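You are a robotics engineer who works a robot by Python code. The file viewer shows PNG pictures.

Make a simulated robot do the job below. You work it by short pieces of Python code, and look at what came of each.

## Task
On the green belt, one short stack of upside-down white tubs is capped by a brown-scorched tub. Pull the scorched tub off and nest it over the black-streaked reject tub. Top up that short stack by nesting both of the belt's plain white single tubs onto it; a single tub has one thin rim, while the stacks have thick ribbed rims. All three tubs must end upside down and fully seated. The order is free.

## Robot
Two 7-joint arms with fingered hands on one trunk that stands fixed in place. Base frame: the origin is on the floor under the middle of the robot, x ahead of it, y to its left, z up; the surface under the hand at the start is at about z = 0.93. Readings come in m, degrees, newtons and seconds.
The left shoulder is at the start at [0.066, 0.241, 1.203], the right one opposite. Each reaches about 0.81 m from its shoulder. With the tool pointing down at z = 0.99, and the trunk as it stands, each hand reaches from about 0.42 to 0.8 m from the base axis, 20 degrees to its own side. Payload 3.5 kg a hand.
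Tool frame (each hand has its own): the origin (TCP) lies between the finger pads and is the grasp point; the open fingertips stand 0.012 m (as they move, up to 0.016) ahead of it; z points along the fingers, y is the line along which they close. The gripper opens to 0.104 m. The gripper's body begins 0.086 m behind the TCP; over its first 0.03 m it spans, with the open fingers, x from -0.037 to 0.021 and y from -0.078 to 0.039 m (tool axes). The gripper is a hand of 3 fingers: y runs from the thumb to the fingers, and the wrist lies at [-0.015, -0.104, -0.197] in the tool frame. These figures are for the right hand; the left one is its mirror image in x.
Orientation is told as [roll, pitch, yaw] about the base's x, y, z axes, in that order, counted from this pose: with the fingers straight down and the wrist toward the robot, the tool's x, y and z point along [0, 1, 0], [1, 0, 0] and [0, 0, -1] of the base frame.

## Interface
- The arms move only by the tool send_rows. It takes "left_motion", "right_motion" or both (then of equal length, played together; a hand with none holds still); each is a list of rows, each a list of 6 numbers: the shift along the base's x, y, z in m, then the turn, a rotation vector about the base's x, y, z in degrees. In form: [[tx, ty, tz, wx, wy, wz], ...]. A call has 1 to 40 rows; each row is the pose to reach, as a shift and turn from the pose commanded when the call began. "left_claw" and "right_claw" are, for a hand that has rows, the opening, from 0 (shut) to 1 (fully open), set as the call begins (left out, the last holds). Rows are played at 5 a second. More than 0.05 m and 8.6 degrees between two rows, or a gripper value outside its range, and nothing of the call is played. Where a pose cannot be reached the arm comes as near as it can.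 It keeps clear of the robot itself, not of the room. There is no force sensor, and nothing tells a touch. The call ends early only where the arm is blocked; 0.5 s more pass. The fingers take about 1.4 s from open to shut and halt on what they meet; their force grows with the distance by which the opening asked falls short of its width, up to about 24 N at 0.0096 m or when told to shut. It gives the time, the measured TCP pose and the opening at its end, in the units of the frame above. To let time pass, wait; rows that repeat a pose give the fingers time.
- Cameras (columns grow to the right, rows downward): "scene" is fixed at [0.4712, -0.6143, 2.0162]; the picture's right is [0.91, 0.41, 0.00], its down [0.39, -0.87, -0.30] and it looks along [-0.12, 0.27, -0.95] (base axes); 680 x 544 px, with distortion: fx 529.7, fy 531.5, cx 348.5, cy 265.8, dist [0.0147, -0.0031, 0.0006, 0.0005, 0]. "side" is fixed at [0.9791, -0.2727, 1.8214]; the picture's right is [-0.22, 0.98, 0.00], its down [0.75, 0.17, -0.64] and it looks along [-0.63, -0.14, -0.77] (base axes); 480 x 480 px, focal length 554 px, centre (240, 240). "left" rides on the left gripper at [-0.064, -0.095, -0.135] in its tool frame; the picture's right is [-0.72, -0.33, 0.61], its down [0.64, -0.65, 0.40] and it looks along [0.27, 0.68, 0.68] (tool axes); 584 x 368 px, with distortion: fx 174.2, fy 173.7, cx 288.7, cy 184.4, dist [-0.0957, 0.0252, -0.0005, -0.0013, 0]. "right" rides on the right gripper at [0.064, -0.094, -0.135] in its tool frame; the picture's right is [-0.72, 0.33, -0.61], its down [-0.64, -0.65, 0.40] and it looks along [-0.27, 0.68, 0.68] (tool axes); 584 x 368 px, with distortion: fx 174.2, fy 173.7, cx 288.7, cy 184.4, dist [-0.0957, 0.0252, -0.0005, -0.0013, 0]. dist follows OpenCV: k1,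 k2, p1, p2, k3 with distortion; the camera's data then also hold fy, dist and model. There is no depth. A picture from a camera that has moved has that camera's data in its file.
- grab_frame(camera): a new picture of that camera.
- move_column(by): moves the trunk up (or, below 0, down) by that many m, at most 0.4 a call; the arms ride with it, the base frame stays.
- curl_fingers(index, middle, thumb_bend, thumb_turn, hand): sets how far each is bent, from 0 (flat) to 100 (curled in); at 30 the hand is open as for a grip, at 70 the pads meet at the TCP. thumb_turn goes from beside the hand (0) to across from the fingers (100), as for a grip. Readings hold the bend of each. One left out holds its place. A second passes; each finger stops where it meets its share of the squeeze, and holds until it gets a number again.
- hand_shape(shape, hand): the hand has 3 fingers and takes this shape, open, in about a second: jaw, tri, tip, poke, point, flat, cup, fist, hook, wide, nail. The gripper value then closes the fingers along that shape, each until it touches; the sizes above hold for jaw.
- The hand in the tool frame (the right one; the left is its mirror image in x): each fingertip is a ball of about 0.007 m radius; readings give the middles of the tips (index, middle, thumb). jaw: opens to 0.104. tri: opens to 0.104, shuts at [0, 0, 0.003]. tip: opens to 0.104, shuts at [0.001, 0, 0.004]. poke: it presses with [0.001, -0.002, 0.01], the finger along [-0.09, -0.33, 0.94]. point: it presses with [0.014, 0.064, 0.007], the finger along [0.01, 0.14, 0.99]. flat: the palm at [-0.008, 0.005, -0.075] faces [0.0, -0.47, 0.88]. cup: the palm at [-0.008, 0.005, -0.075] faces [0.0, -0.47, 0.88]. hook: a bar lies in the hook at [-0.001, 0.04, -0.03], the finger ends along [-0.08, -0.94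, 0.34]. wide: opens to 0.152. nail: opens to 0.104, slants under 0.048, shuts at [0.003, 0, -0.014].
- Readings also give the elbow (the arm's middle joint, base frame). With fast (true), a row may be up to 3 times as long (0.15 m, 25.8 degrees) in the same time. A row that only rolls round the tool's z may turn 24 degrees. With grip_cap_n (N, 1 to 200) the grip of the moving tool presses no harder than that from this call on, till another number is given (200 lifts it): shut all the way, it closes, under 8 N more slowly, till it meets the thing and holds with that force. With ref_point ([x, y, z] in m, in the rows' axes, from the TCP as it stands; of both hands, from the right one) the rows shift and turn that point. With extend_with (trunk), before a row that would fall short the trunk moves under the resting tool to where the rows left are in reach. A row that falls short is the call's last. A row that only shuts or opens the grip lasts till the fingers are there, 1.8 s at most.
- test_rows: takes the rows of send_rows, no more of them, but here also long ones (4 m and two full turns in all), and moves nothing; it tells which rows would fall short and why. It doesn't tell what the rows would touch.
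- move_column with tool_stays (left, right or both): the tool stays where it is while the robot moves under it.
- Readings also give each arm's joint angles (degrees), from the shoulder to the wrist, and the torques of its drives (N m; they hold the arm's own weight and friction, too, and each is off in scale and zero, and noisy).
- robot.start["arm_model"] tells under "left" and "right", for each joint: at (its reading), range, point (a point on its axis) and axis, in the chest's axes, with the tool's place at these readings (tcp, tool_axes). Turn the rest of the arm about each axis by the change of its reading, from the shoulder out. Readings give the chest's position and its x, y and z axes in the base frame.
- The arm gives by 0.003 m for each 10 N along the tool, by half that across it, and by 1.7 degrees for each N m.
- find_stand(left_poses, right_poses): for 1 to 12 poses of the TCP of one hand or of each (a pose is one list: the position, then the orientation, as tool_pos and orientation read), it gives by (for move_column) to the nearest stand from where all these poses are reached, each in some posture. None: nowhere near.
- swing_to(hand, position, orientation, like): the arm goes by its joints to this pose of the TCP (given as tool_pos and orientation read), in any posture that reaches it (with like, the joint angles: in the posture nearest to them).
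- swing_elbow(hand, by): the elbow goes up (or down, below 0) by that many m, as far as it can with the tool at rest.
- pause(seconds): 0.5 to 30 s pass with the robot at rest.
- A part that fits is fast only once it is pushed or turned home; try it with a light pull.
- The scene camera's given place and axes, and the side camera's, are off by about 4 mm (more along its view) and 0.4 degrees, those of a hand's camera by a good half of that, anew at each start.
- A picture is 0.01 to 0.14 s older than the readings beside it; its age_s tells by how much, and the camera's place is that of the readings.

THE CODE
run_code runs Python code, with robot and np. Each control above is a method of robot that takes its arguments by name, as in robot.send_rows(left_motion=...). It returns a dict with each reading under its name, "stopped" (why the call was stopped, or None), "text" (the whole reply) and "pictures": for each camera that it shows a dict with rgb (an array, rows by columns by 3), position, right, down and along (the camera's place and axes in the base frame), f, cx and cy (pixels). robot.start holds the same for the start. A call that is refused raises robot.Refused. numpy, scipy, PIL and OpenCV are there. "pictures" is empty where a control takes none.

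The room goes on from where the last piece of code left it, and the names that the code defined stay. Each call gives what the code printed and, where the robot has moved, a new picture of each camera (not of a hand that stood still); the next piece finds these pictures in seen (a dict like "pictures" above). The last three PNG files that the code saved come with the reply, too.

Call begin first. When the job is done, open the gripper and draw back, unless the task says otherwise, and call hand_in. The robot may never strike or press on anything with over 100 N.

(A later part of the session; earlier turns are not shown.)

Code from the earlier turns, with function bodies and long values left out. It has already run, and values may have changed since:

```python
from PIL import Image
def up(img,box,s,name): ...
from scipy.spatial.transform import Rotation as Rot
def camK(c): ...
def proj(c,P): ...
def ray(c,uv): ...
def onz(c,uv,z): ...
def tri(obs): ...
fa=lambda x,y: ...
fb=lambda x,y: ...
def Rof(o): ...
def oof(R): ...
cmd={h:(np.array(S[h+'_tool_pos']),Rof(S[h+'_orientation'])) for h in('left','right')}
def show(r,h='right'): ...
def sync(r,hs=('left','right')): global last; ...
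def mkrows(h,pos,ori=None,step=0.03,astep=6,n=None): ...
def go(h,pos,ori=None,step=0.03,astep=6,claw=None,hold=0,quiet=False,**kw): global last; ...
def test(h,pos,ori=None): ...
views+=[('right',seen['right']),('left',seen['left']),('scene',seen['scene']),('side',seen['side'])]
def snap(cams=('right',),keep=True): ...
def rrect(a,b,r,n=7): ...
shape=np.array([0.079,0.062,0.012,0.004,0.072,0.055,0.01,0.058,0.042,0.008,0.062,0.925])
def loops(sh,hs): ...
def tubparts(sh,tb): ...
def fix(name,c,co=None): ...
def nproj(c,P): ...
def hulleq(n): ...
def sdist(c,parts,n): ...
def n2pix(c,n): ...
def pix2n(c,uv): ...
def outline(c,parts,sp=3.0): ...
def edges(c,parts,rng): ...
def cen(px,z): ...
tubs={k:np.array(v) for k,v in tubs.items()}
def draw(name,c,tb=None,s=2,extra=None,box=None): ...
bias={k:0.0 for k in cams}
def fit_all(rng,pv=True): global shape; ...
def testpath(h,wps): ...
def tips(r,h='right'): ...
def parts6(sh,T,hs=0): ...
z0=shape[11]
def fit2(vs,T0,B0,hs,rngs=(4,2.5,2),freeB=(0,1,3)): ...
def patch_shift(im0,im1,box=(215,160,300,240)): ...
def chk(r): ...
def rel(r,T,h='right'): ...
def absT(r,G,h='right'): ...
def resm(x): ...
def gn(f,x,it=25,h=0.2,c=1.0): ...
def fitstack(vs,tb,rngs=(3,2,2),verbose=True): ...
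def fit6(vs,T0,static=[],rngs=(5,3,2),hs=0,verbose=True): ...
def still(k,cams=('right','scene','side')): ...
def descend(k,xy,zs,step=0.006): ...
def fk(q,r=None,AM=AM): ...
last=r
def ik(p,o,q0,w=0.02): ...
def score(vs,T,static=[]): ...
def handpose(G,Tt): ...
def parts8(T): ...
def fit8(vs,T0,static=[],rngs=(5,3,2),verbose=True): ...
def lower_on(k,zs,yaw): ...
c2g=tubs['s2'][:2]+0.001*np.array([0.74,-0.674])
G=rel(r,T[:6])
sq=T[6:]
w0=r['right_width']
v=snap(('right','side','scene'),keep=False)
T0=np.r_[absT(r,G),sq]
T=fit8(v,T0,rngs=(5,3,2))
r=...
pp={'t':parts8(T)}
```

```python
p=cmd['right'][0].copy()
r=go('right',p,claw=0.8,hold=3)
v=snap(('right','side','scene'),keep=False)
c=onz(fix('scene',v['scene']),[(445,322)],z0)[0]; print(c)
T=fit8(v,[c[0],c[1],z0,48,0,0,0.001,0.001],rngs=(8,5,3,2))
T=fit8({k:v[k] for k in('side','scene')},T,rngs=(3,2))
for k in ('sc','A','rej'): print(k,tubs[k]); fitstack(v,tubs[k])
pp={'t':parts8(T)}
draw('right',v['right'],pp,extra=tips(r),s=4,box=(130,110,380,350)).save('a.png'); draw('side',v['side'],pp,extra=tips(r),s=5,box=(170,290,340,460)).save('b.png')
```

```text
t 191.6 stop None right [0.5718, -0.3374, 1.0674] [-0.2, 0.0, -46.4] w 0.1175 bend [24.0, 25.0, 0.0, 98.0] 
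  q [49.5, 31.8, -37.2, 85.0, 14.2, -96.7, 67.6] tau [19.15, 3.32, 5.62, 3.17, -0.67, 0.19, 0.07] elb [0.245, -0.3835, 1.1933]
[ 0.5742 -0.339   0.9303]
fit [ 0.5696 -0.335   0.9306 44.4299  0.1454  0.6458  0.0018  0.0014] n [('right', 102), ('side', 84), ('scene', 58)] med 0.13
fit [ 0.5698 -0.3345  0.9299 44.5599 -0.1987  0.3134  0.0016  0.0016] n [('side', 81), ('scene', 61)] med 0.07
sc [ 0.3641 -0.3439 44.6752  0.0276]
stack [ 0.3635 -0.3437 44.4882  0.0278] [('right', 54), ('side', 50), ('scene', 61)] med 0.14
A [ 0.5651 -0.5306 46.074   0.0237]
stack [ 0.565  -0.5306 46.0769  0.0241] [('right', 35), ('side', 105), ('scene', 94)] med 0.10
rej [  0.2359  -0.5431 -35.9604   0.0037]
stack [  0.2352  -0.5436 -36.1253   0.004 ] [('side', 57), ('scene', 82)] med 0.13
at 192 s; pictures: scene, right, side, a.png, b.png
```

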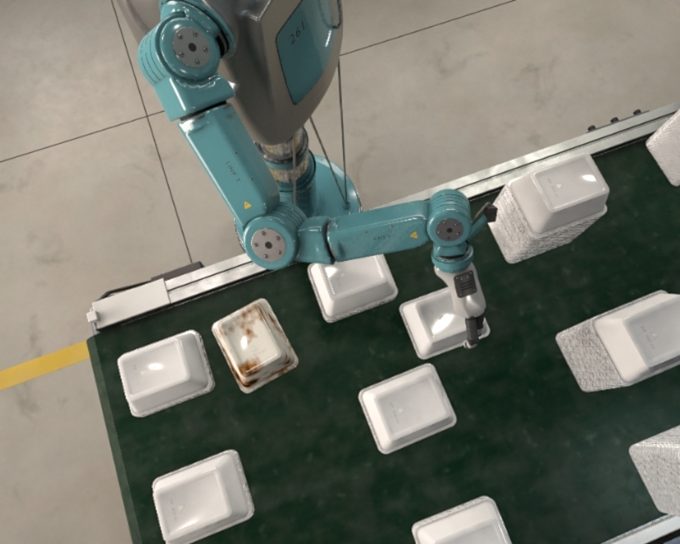

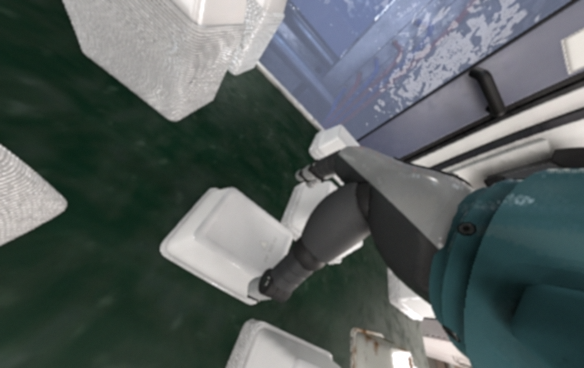

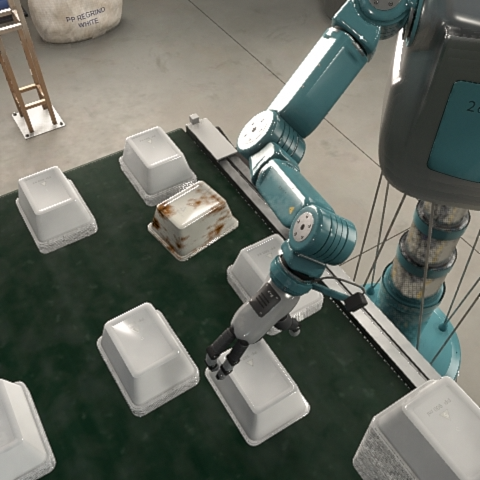

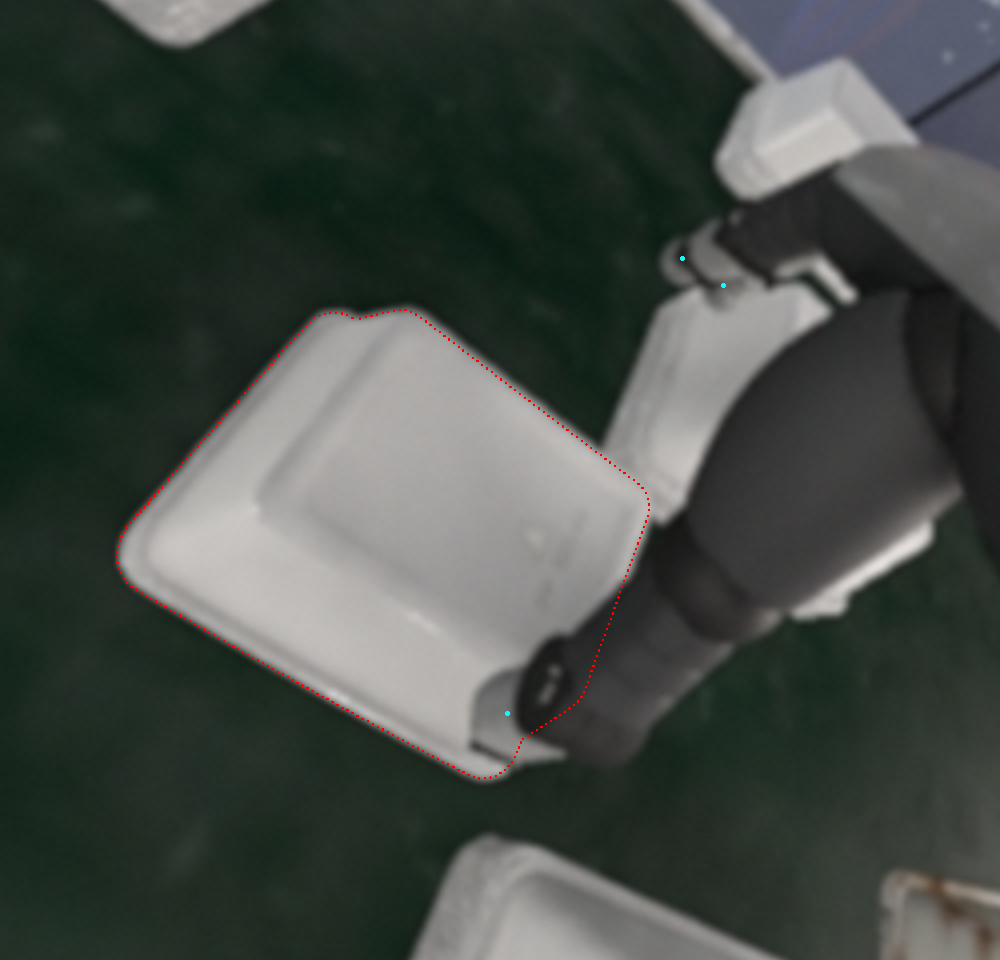

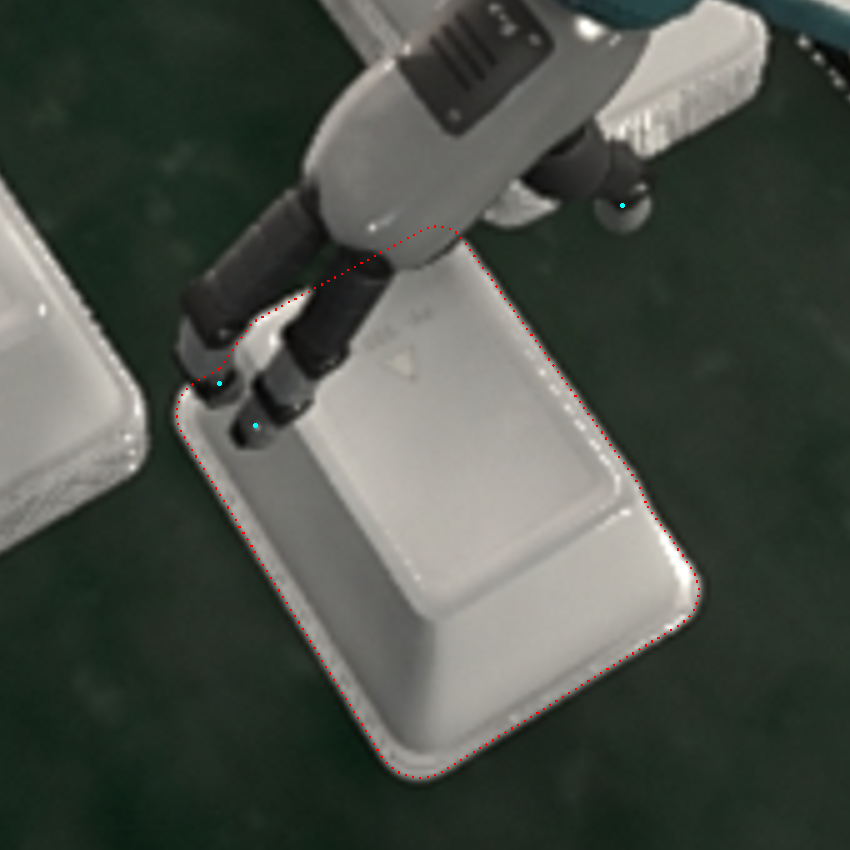

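```python
cur=np.array([0.5698,-0.3345,z0,44.55,0,0,0.0016,0.0016])
def tilt_ori(yaw_tub,tilt):
    Rz=Rot.from_euler('z',yaw_tub,degrees=True).as_matrix()
    return oof(Rz@Rot.from_euler('x',tilt,degrees=True).as_matrix()@Rz.T@Rof([0,0,yaw_tub-90]))
def locate(T0):
    v=snap(('side','scene'),keep=False); T=fit8(v,T0,rngs=(6,3,2)); return T
def approach(cur,tilt,zt,off=0.001):
    yw=cur[3]; xy=cur[:2]+off*np.array([np.sin(np.radians(yw)),-np.cos(np.radians(yw))])
    o=tilt_ori(yw,tilt)
    r=go('right',[*xy,1.03],o,step=0.01,astep=2,hold=1,claw=0.8,quiet=True)
    for z in (1.01,0.995,0.985,zt):
        v=snap(('side','scene'),keep=False); q=[]
        for n,c in v.items():
            cf=fix(n,c); P=parts8(cur); e=edges(cf,P,3)
            q.append((len(e),np.percentile(np.abs(sdist(cf,P,pix2n(cf,e))*cf['f']-bias[n]),75) if len(e) else 9))
        assert min(n for n,_ in q)>30 and max(x for _,x in q)<0.9,('moved',q)
        r=go('right',[*xy,z],step=0.006,hold=1,quiet=True); err=np.array(r['right_tool_pos'])-[*xy,z]
        assert np.linalg.norm(err)<0.004,err
    return xy,o
def st(r,lab=''): print(lab,r['clock'],r['right_tool_pos'],r['right_width'],r['right_bend'][:3],[(t[1],t[2]) for t in r['right_fingertips']])
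xy,o=approach(cur,-4,0.975)
r=robot.send_rows(right_motion=[[0]*6]*2,right_claw=0.4,grip_cap_n=3); st(r,'closed')
r=robot.pause(seconds=1.0); st(r)
r=go('right',[*xy,0.990],step=0.004,hold=1,quiet=True); st(r,'lift')
va=snap(('right','side','scene'),keep=False); ra=r
for i in range(4):
    r=robot.pause(seconds=2.0); st(r,'wait')
vb=snap(('right','side','scene'),keep=False); rb=r
T=fit8(va,cur+[0,0,0.012,0,0,0,0.001,0.001],rngs=(6,3,2)); print(rel(ra,T[:6])[0])
T=fit8(vb,T,rngs=(6,3,2)); print(rel(rb,T[:6])[0])
```

```text
closed 198.0 [0.571, -0.3349, 0.9752] 0.0965 [37.0, 37.0, 33.0] [(0.0499, 0.0036), (0.0496, 0.0042), (-0.058, 0.0027)]
 199.0 [0.5709, -0.3348, 0.9753] 0.0907 [37.0, 37.0, 33.0] [(0.0486, 0.0031), (0.0496, 0.0042), (-0.0574, 0.0025)]
lift 200.1 [0.5709, -0.3358, 0.9899] 0.0904 [38.0, 38.0, 33.0] [(0.0486, 0.0031), (0.049, 0.0046), (-0.0576, 0.0032)]
wait 202.1 [0.5711, -0.3357, 0.9899] 0.0903 [38.0, 38.0, 33.0] [(0.0486, 0.0031), (0.049, 0.0046), (-0.0576, 0.0032)]
wait 204.1 [0.5711, -0.3357, 0.9899] 0.0903 [38.0, 38.0, 33.0] [(0.0486, 0.0031), (0.049, 0.0046), (-0.0562, 0.0023)]
wait 206.1 [0.5711, -0.3357, 0.9899] 0.0903 [38.0, 38.0, 33.0] [(0.0486, 0.0031), (0.049, 0.0046), (-0.0562, 0.0023)]
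wait 208.1 [0.5711, -0.3357, 0.9899] 0.0903 [38.0, 38.0, 33.0] [(0.0486, 0.0031), (0.049, 0.0046), (-0.0562, 0.0023)]
fit [ 0.5681 -0.3321  0.943  44.1404  2.7756  0.308   0.0025  0.0013] n [('right', 145), ('side', 84), ('scene', 69)] med 0.11
[ 0.0005 -0.0078  0.0465]
fit [ 0.5683 -0.332   0.9432 44.0895  2.6658  0.377   0.0025  0.0014] n [('right', 145), ('side', 78), ('scene', 71)] med 0.12
[ 0.0005 -0.0077  0.0463]
at 208 s; pictures: scene, right, side
```

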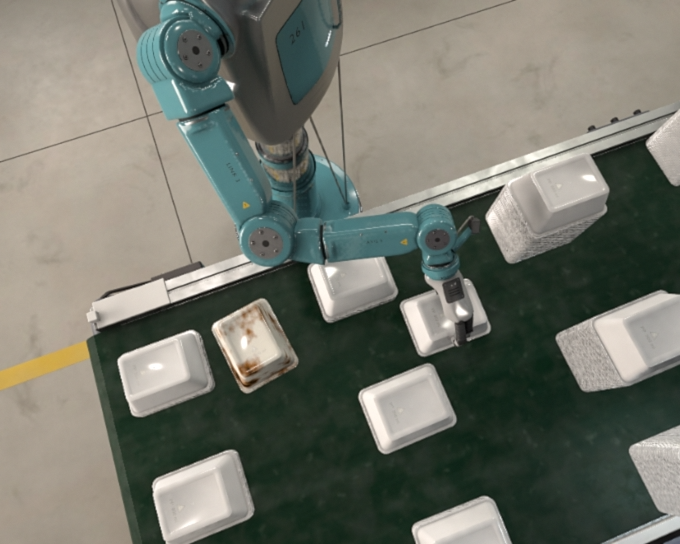

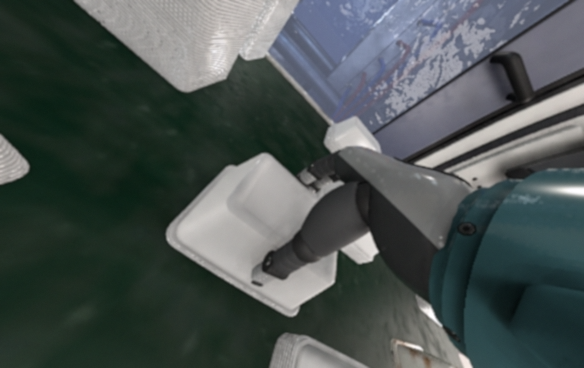

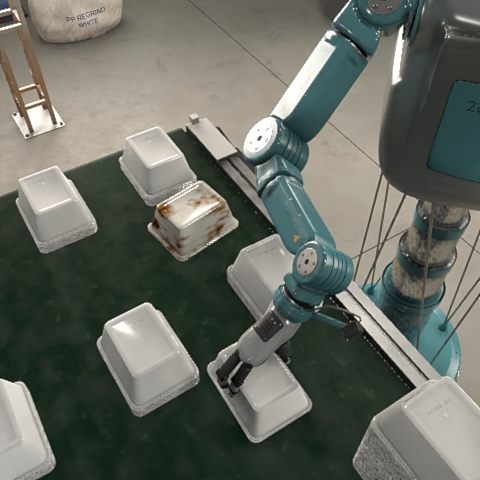

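```python
G=rel(rb,T[:6]); sq=T[6:]; w0=rb['right_width']
base_xy=np.array([0.575,-0.325])
for d,z in ((0,0.945),(0.04,0.945),(0.04,0.965),(0.0,0.965),(0.0,0.945),(0.04,0.96),(0.0,0.945)):
    p,o=handpose(G,[base_xy[0]+d*0.707,base_xy[1]+d*0.707,z,44.6,0,0])
    r=go('right',p,o,step=0.012,astep=1.5,hold=1,quiet=True); st(r)
    if r['right_width']<w0-0.003: print('SLIP'); break
v=snap(('right','side','scene'),keep=False)
T=fit8(v,np.r_[absT(r,G),sq],rngs=(4,3,2)); print('   rel',rel(r,T[:6])[0],o)
```

```text
209.1 [0.5775, -0.3271, 0.9923] 0.09 [38.0, 38.0, 33.0] [(0.0486, 0.0031), (0.049, 0.0046), (-0.0562, 0.0023)]
 210.4 [0.6044, -0.2981, 0.9929] 0.09 [38.0, 38.0, 33.0] [(0.0486, 0.0031), (0.049, 0.0046), (-0.0562, 0.0023)]
 211.3 [0.6048, -0.2986, 1.0111] 0.09 [38.0, 38.0, 33.0] [(0.0486, 0.0031), (0.049, 0.0046), (-0.0562, 0.0023)]
 212.5 [0.5759, -0.3262, 1.0119] 0.09 [38.0, 38.0, 33.0] [(0.0486, 0.0031), (0.049, 0.0046), (-0.0562, 0.0023)]
 213.4 [0.5753, -0.3264, 0.9921] 0.09 [38.0, 38.0, 33.0] [(0.0486, 0.0031), (0.049, 0.0046), (-0.0562, 0.0023)]
 214.5 [0.603, -0.2978, 1.0063] 0.09 [38.0, 38.0, 33.0] [(0.0486, 0.0031), (0.049, 0.0046), (-0.0562, 0.0023)]
 215.7 [0.5762, -0.328, 0.9923] 0.09 [38.0, 38.0, 33.0] [(0.0486, 0.0031), (0.049, 0.0046), (-0.0562, 0.0023)]
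fit [ 0.5749 -0.3263  0.9446 44.626  -0.2756 -0.1897  0.0025  0.0017] n [('right', 145), ('side', 83), ('scene', 72)] med 0.09
   rel [-0.0001 -0.0076  0.0472] [  0.4598  -6.4684 -45.0129]
at 216 s; pictures: scene, right, side
```

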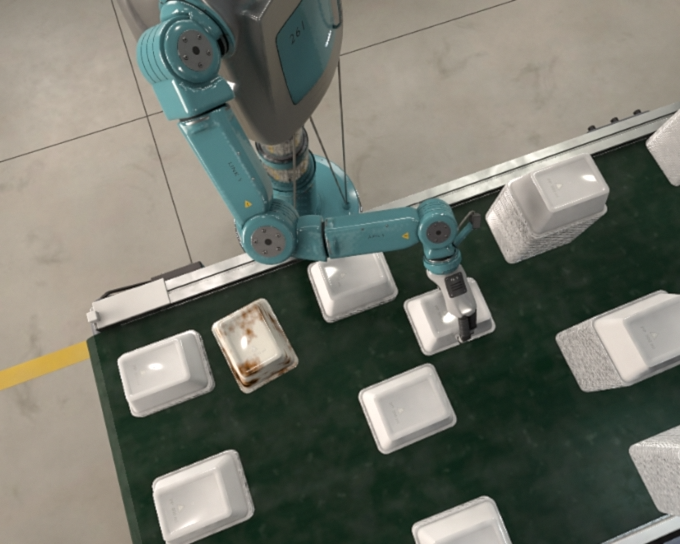

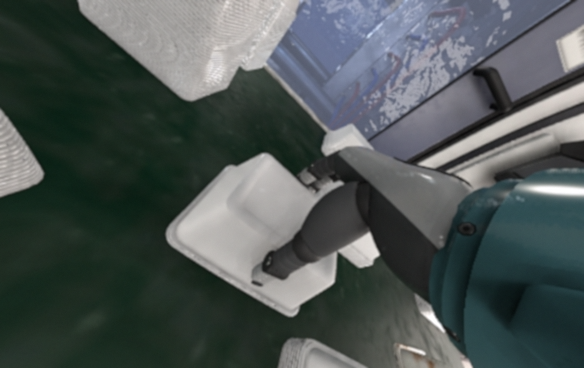

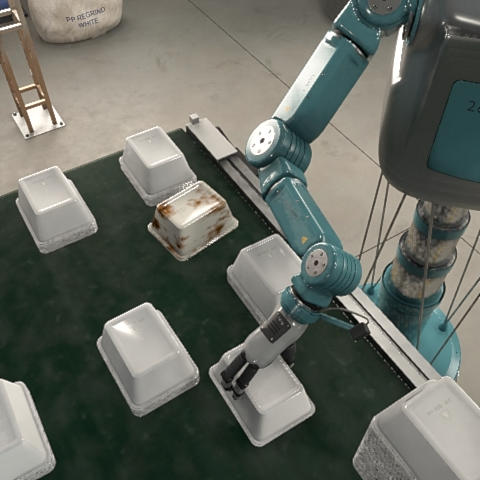

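```python
G=rel(r,T[:6]); sq=T[6:]
st_=fitstack(v,tubs['sc']); tubs['sc']=np.array([0.3636,-0.3437,44.6,0.0277]); s=tubs['sc']
wps=[handpose(G,t) for t in ([0.575,-0.326,1.043,44.6,0,0],[s[0]+0.0005,s[1],1.043,44.6,0,0],[s[0]+0.0005,s[1],0.96,44.6,0,0],[s[0]+0.0005,s[1],1.02,44.6,0,0])]
t=testpath('right',wps); print(t)
if 'every row' in t and np.linalg.norm(st_[:2]-s[:2])<0.003:
    r=go('right',*wps[0],step=0.012,quiet=True); st(r)
    if r['right_width']>w0-0.002:
        r=go('right',*wps[1],step=0.015,hold=1,quiet=True); st(r); show(r)
        if r['right_width']>w0-0.002:
            ok=lower_on('sc',[(1.028,0.006),(1.012,0.005)],44.6); print(ok)
```

```text
stack [ 0.3633 -0.3435 44.7306  0.0276] [('side', 36), ('scene', 62)] med 0.17
every row is in reach
right fingertips at the last pose, as now bent (base frame): [[0.405, -0.376, 1.069], [0.393, -0.388, 1.069], [0.327, -0.306, 1.058]]
 217.9 [0.5776, -0.3262, 1.0902] 0.09 [38.0, 38.0, 33.0] [(0.0486, 0.0031), (0.049, 0.0046), (-0.0562, 0.0023)]
 221.3 [0.3642, -0.3463, 1.0906] 0.0899 [38.0, 38.0, 33.0] [(0.0486, 0.0031), (0.049, 0.0046), (-0.0562, 0.0023)]
t 221.3 stop None right [0.3642, -0.3463, 1.0906] [0.3, -6.3, -44.9] w 0.0899 bend [38.0, 38.0, 33.0, 98.0] 
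  q [17.4, 55.6, -26.3, 141.5, 15.7, -114.1, 85.2] tau [10.1, 6.56, 5.54, 2.19, -0.73, -0.05, 0.01] elb [0.1049, -0.4834, 1.1899]
1.028 [(69, 0.46), (67, 0.17)] [ 0.0004 -0.0007 -0.0006] 0.0899 [8.6, 7.53, 5.14, 2.62, -0.9, 0.15, 0.08]
1.012 [(70, 0.47), (68, 0.29)] [-0.0005  0.0002  0.0004] 0.0899 [8.27, 6.95, 5.6, 2.76, -0.95, 0.12, 0.08]
True
at 224 s; pictures: scene, right, side
```

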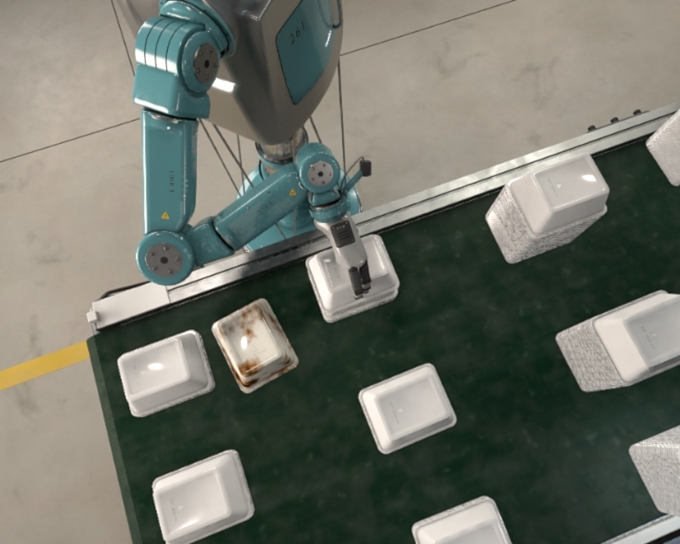

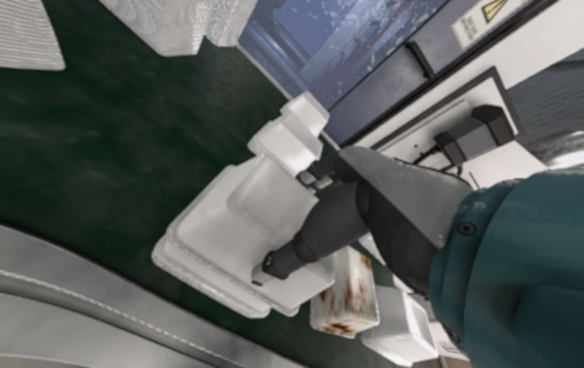

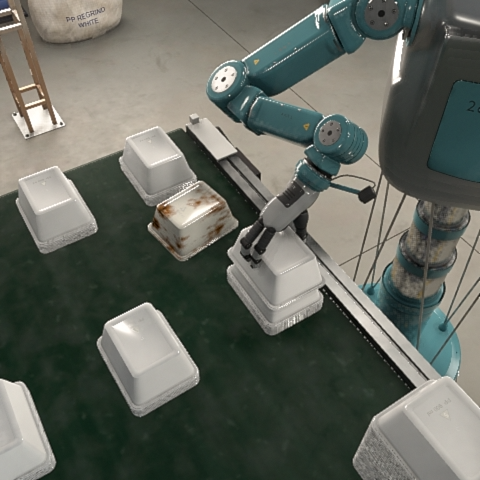

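```python
ok=lower_on('sc',[(0.995,0.005),(0.98,0.004),(0.97,0.003),(0.962,0.002)],44.6); print(ok)
r=last; st(r)
if ok:
    r=robot.send_rows(right_motion=[[0]*6],right_claw=0.8); show(r)
    p=cmd['right'][0].copy()
    r=go('right',p+[0,0,0.055],step=0.008,quiet=True)
    r=go('right',[0.42,-0.49,1.11],[0,0,-10],step=0.02,astep=5,hold=2)
    v=snap(('right','side','scene'),keep=False)
    x=fitstack(v,[*tubs['sc'][:3],0.0317])
    pp={'t':np.array([*x[:3],0.0317])}
    draw('right',v['right'],pp,s=3,box=(0,100,300,368)).save('a.png'); draw('side',v['side'],pp,s=6,box=(200,210,340,350)).save('b.png')
```

```text
0.995 [(68, 0.46), (67, 0.37)] [-0.0011 -0.0002 -0.0008] 0.0899 [8.24, 6.84, 5.47, 2.95, -0.92, 0.1, 0.1]
0.98 [(67, 0.4), (66, 0.39)] [-0.0005  0.0004  0.0005] 0.0899 [8.14, 6.75, 5.48, 3.04, -0.91, 0.03, 0.11]
0.97 [(68, 0.36), (63, 0.21)] [ 0.0003  0.0001 -0.0002] 0.0899 [8.34, 6.6, 5.41, 3.18, -0.79, -0.06, 0.08]
0.962 [(78, 0.42), (60, 0.38)] [ 0.0004 -0.0001  0.0002] 0.09 [6.93, 6.45, 4.69, 2.69, -0.75, 0.04, 0.04]
True
 228.4 [0.3661, -0.3456, 1.0099] 0.09 [38.0, 38.0, 33.0] [(0.0486, 0.0031), (0.049, 0.0046), (-0.0569, 0.0011)]
t 230.1 stop None right [0.3661, -0.3457, 1.0094] [0.2, -6.2, -44.9] w 0.1227 bend [26.0, 25.0, 0.0, 100.0] 
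  q [9.0, 54.3, -32.9, 132.9, 4.8, -101.1, 89.8] tau [8.65, 7.04, 5.45, 3.23, -0.81, 0.02, 0.04] elb [0.08, -0.4769, 1.1733]
t 234.4 stop None right [0.4202, -0.4894, 1.1108] [0.2, 0.0, -9.9] w 0.1221 bend [26.0, 25.0, 1.0, 99.0] 
  q [-5.7, 109.7, -17.9, 110.8, 68.6, -29.1, 50.3] tau [10.18, 11.44, 6.87, -0.85, -0.26, 0.25, 0.1] elb [0.0741, -0.5275, 1.4421]
stack [ 0.3638 -0.3445 44.6245  0.0314] [('right', 149), ('side', 69), ('scene', 60)] med 0.15
at 234 s; pictures: scene, right, side, a.png, b.png
```

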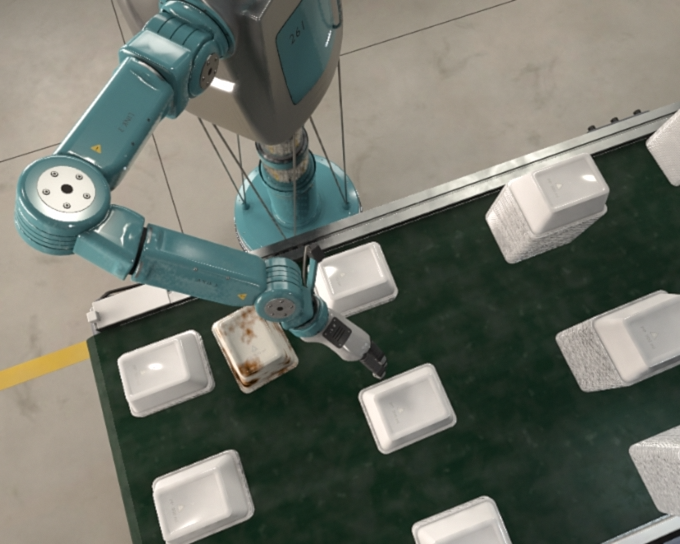

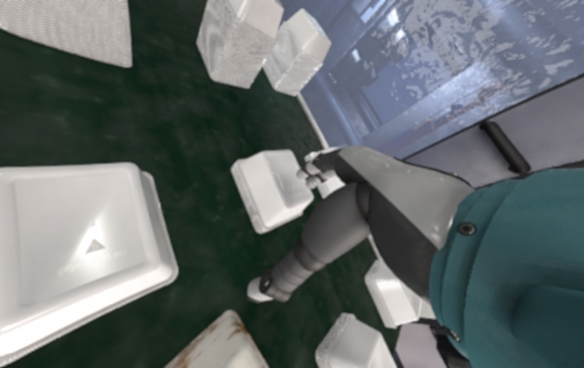

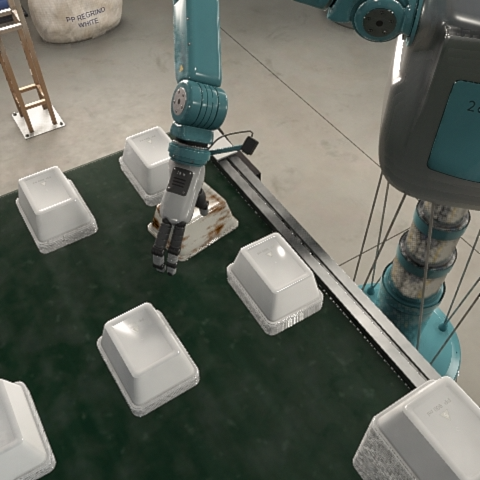

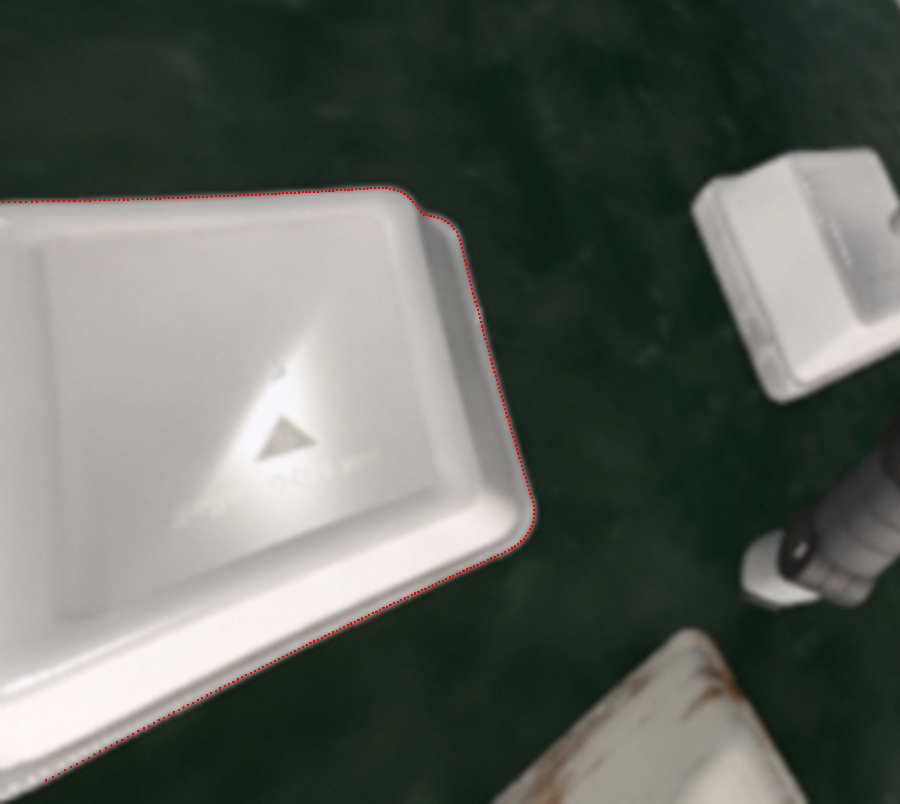

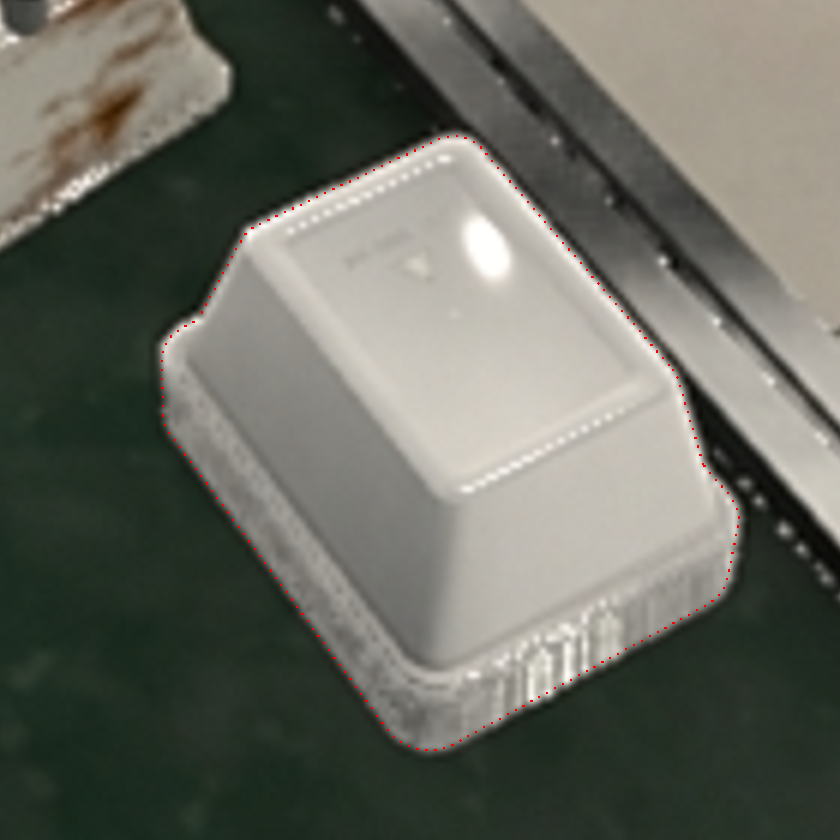

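```python
tubs['sc']=x; tubs.pop('s2',None); fin=[]
for p,o in (([0.33,-0.53,1.12],[0,0,20]),([0.26,-0.62,1.13],[0,0,0]),([0.30,-0.68,1.15],[0,0,-10])):
    if 'every row' in test('right',p,o):
        r=go('right',p,o,step=0.02,astep=5,hold=2,quiet=True); fin.append(('right',snap(('right',),keep=False)['right']))
p=[0.25,-0.72,1.27]; t=test('right',p,[0,0,-10]); print(t)
if 'every row' in t: r=go('right',p,[0,0,-10],step=0.02,hold=1,claw=1.0)
r=robot.pause(seconds=4)
v=snap(('right','side','scene'),keep=False); fin+=list(v.items())
for k in ('sc','rej','A','B','C','T1','T2'): print(k,'was',tubs[k]); tubs[k]=fitstack(fin,tubs[k])
for k,hb in (('sc',0.0277),('rej',0.0)):
    t=tubs[k]; TT=fit6(fin,[t[0],t[1],z0+t[3],t[2],0,0],static=tubparts(shape,[*t[:3],hb]),rngs=(2,2)); print(k,'top tub rim over belt',TT[2]-z0,'tilt',TT[4:])
draw('side',v['side'],{},s=5,box=(130,160,340,350)).save('a.png')
Image.fromarray(np.vstack([fin[0][1]['rgb'],fin[1][1]['rgb']])).resize((1168,1472),Image.BICUBIC).save('b.png')
```

```text
every row is in reach
right fingertips at the last pose, as now bent (base frame): [[0.317, -0.726, 1.272], [0.315, -0.743, 1.271], [0.182, -0.708, 1.273]]
t 241.6 stop None right [0.2506, -0.7204, 1.2713] [0.1, 0.1, -10.1] w 0.1519 bend [15.0, 16.0, 0.0, 100.0] 
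  q [42.8, 121.4, -56.6, 72.4, 138.3, -56.7, -39.8] tau [2.15, 12.37, 6.77, -1.74, 0.56, 0.43, 0.0] elb [-0.0449, -0.5099, 1.4708]
sc was [ 0.3638 -0.3445 44.6245  0.0314]
stack [ 0.3647 -0.3444 44.7665  0.0317] [('right', 120), ('right', 143), ('right', 92), ('right', 91), ('side', 72), ('scene', 89)] med 0.30
rej was [  0.2359  -0.5431 -35.9604   0.0037]
stack [  0.236   -0.5443 -36.0984   0.005 ] [('right', 124), ('right', 115), ('right', 127), ('right', 106), ('side', 57), ('scene', 80)] med 0.31
A was [ 0.5651 -0.5306 46.074   0.0237]
stack [ 0.5653 -0.5305 46.0805  0.0244] [('right', 49), ('right', 71), ('right', 87), ('right', 69), ('side', 106), ('scene', 96)] med 0.14
B was [ 0.1045 -0.666  45.0422  0.0233]
stack [ 0.105  -0.6658 44.8412  0.0241] [('right', 82), ('right', 69), ('right', 100), ('side', 31), ('scene', 82)] med 0.28
C was [ 0.282  -0.8357 44.9977  0.0238]
stack [ 0.2821 -0.8357 45.0063  0.0237] [('right', 35), ('right', 67), ('right', 79), ('right', 60), ('side', 59), ('scene', 72)] med 0.16
T1 was [ 0.6641 -0.0659 44.7786  0.1562]
stack [ 0.6638 -0.0659 45.6758  0.1563] [('right', 54), ('right', 32), ('right', 29), ('side', 32), ('scene', 80)] med 0.22
T2 was [ 0.8872 -0.2573 46.1407  0.1565]
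stack [ 0.8875 -0.2573 45.8773  0.1567] [('right', 35), ('right', 45), ('right', 41), ('right', 55), ('scene', 94)] med 0.20
fit [ 0.3648 -0.3451  0.9621 44.6375 -0.5909 -0.0009] n [('right', 118), ('right', 141), ('right', 92), ('right', 90), ('side', 72), ('scene', 91)] med 0.28
sc top tub rim over belt 0.03175014636162954 tilt [-0.5909 -0.0009]
fit [  0.236   -0.5445   0.9353 -36.0661   0.226    0.1225] n [('right', 123), ('right', 115), ('right', 125), ('right', 108), ('side', 58), ('scene', 80)] med 0.32
rej top tub rim over belt 0.0049768415792939 tilt [0.226  0.1225]
at 246 s; pictures: scene, right, side, a.png, b.png
```

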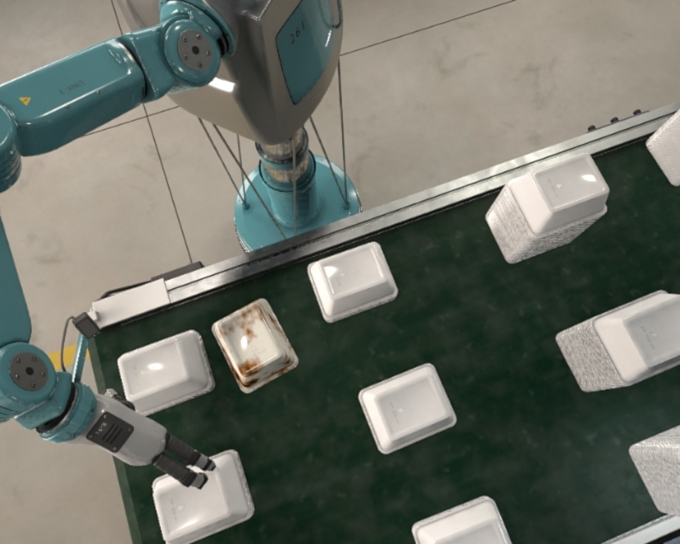

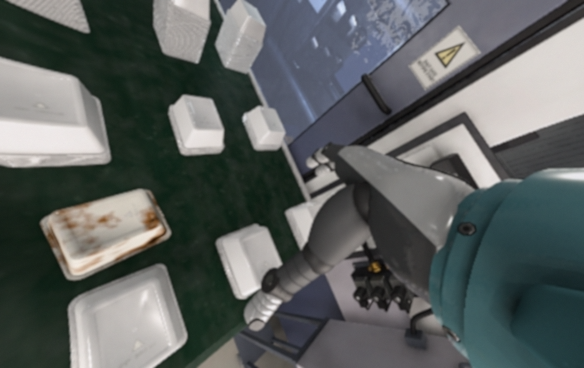

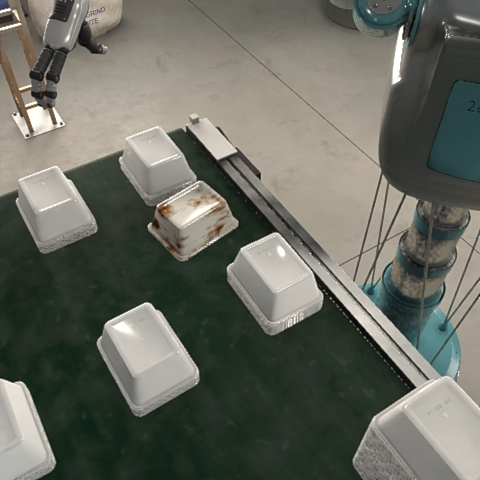

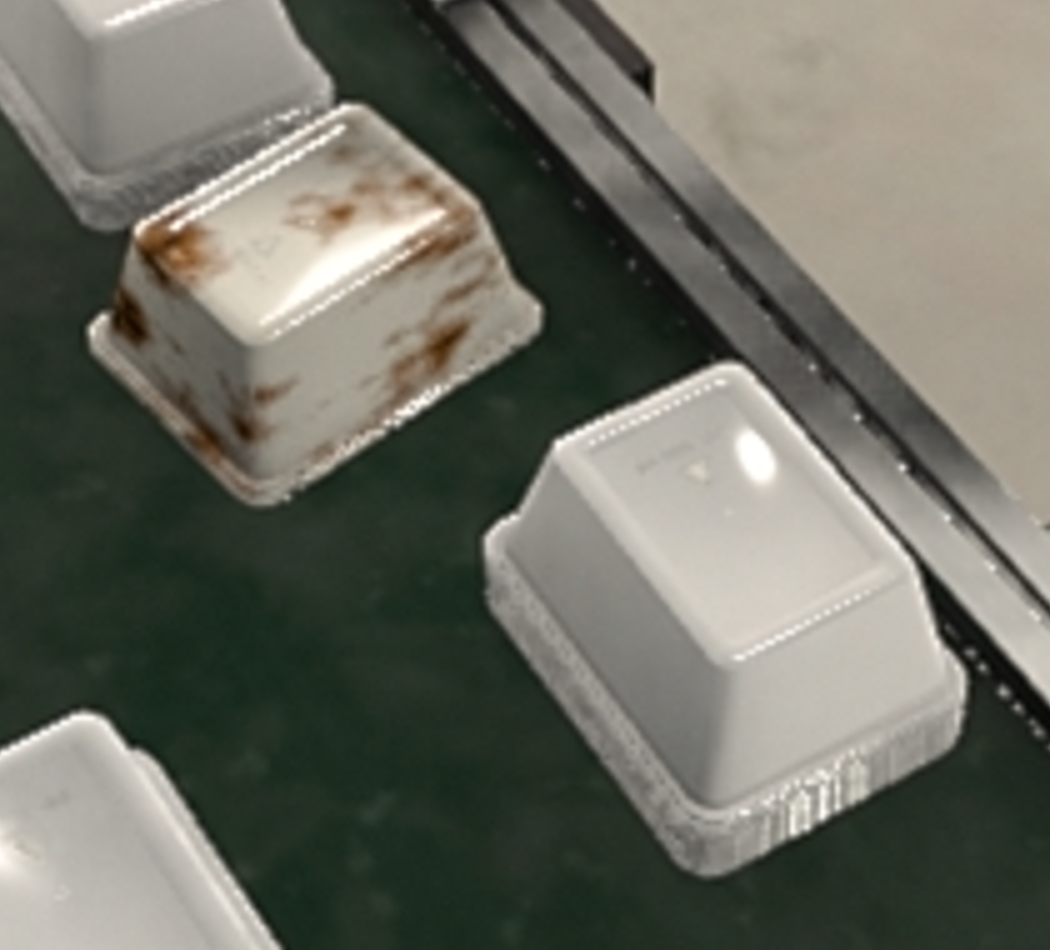

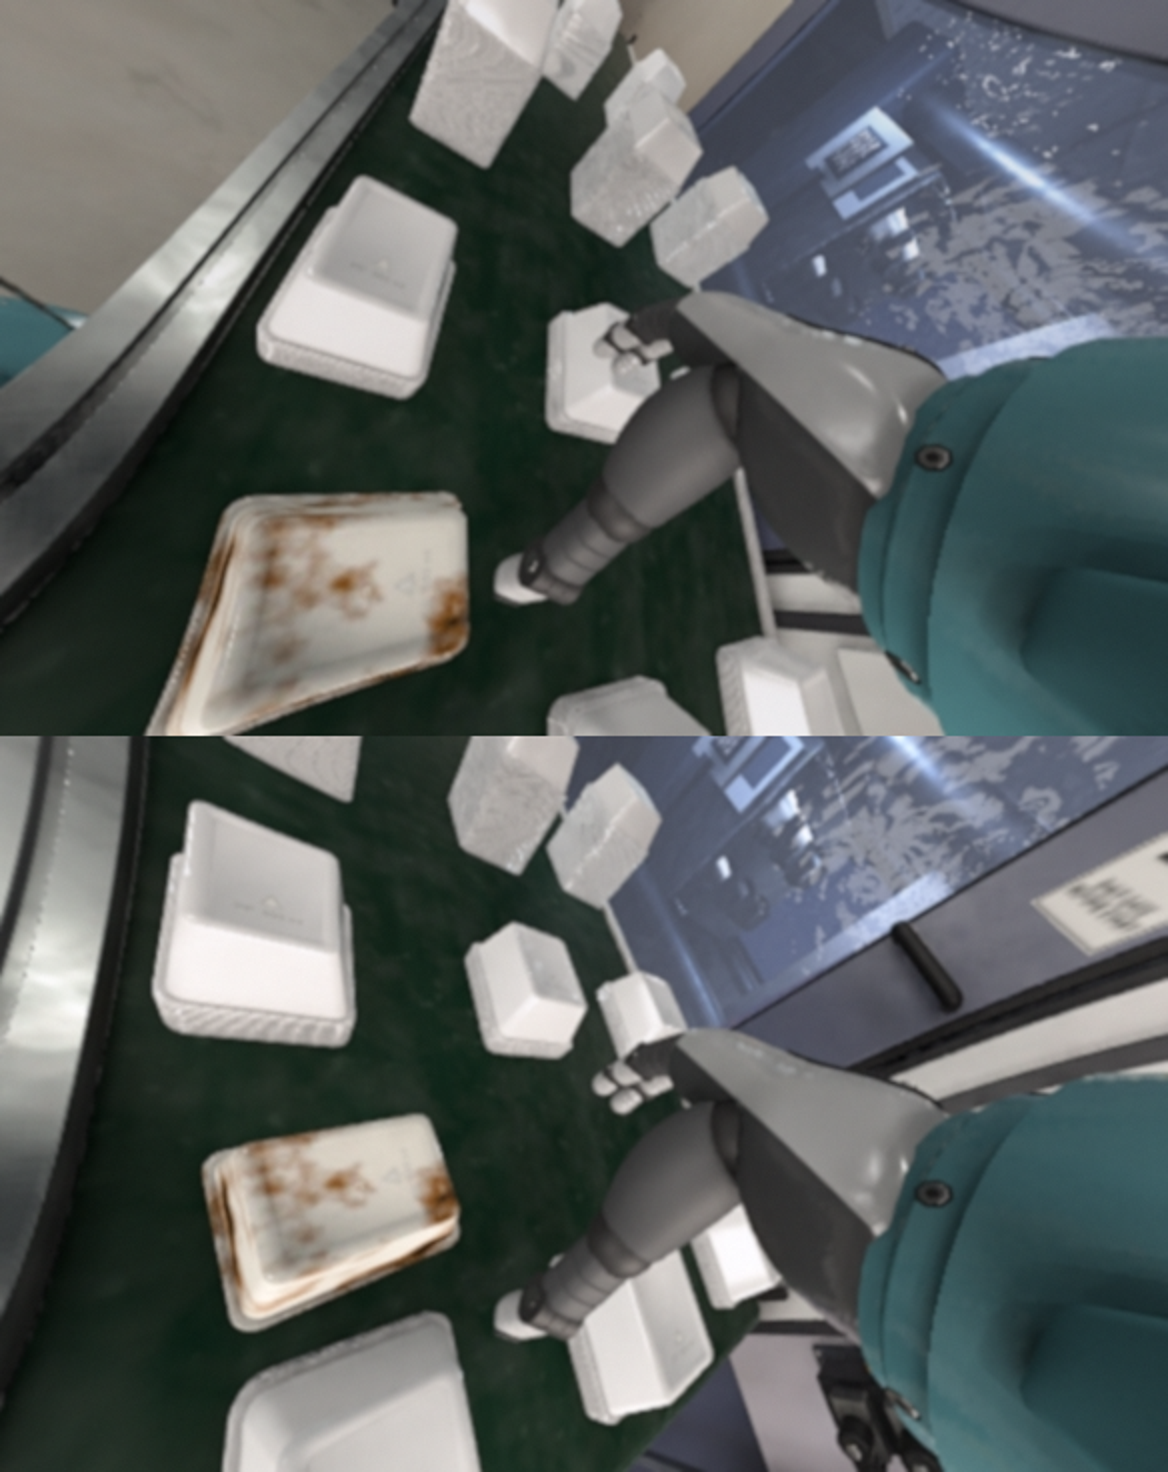

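```python
old=[views[25],views[26]]; new=[('scene',v['scene']),('side',v['side'])]
for k,h0,h1 in (('rej',0,0.004),('sc',0.0277,0.0317),('A',0.0237,0.0237)):
    t=tubs[k]; x0=fitstack(old,[t[0]+(0.004 if k=='sc' else 0),t[1]-(0.004 if k=='sc' else 0),t[2],h0],verbose=False); x1=fitstack(new,[*t[:3],h1],verbose=False); print(k,x0,x1,'change',x1-x0)
```

```text
rej [  0.2366  -0.5437 -35.8071   0.0002] [  0.2352  -0.5435 -36.1721   0.0036] change [-0.0013  0.0002 -0.365   0.0034]
sc [ 0.3684 -0.3487 45.0994  0.0281] [ 0.3635 -0.3439 44.5793  0.0314] change [-0.005   0.0049 -0.5202  0.0033]
A [ 0.5651 -0.5306 46.1005  0.0242] [ 0.5651 -0.5306 46.1093  0.0242] change [-0.      0.      0.0088 -0.    ]
at 246 s; pictures: none, as the robot has not moved
```

Request:
hand_in()

```text
Handed in.
```

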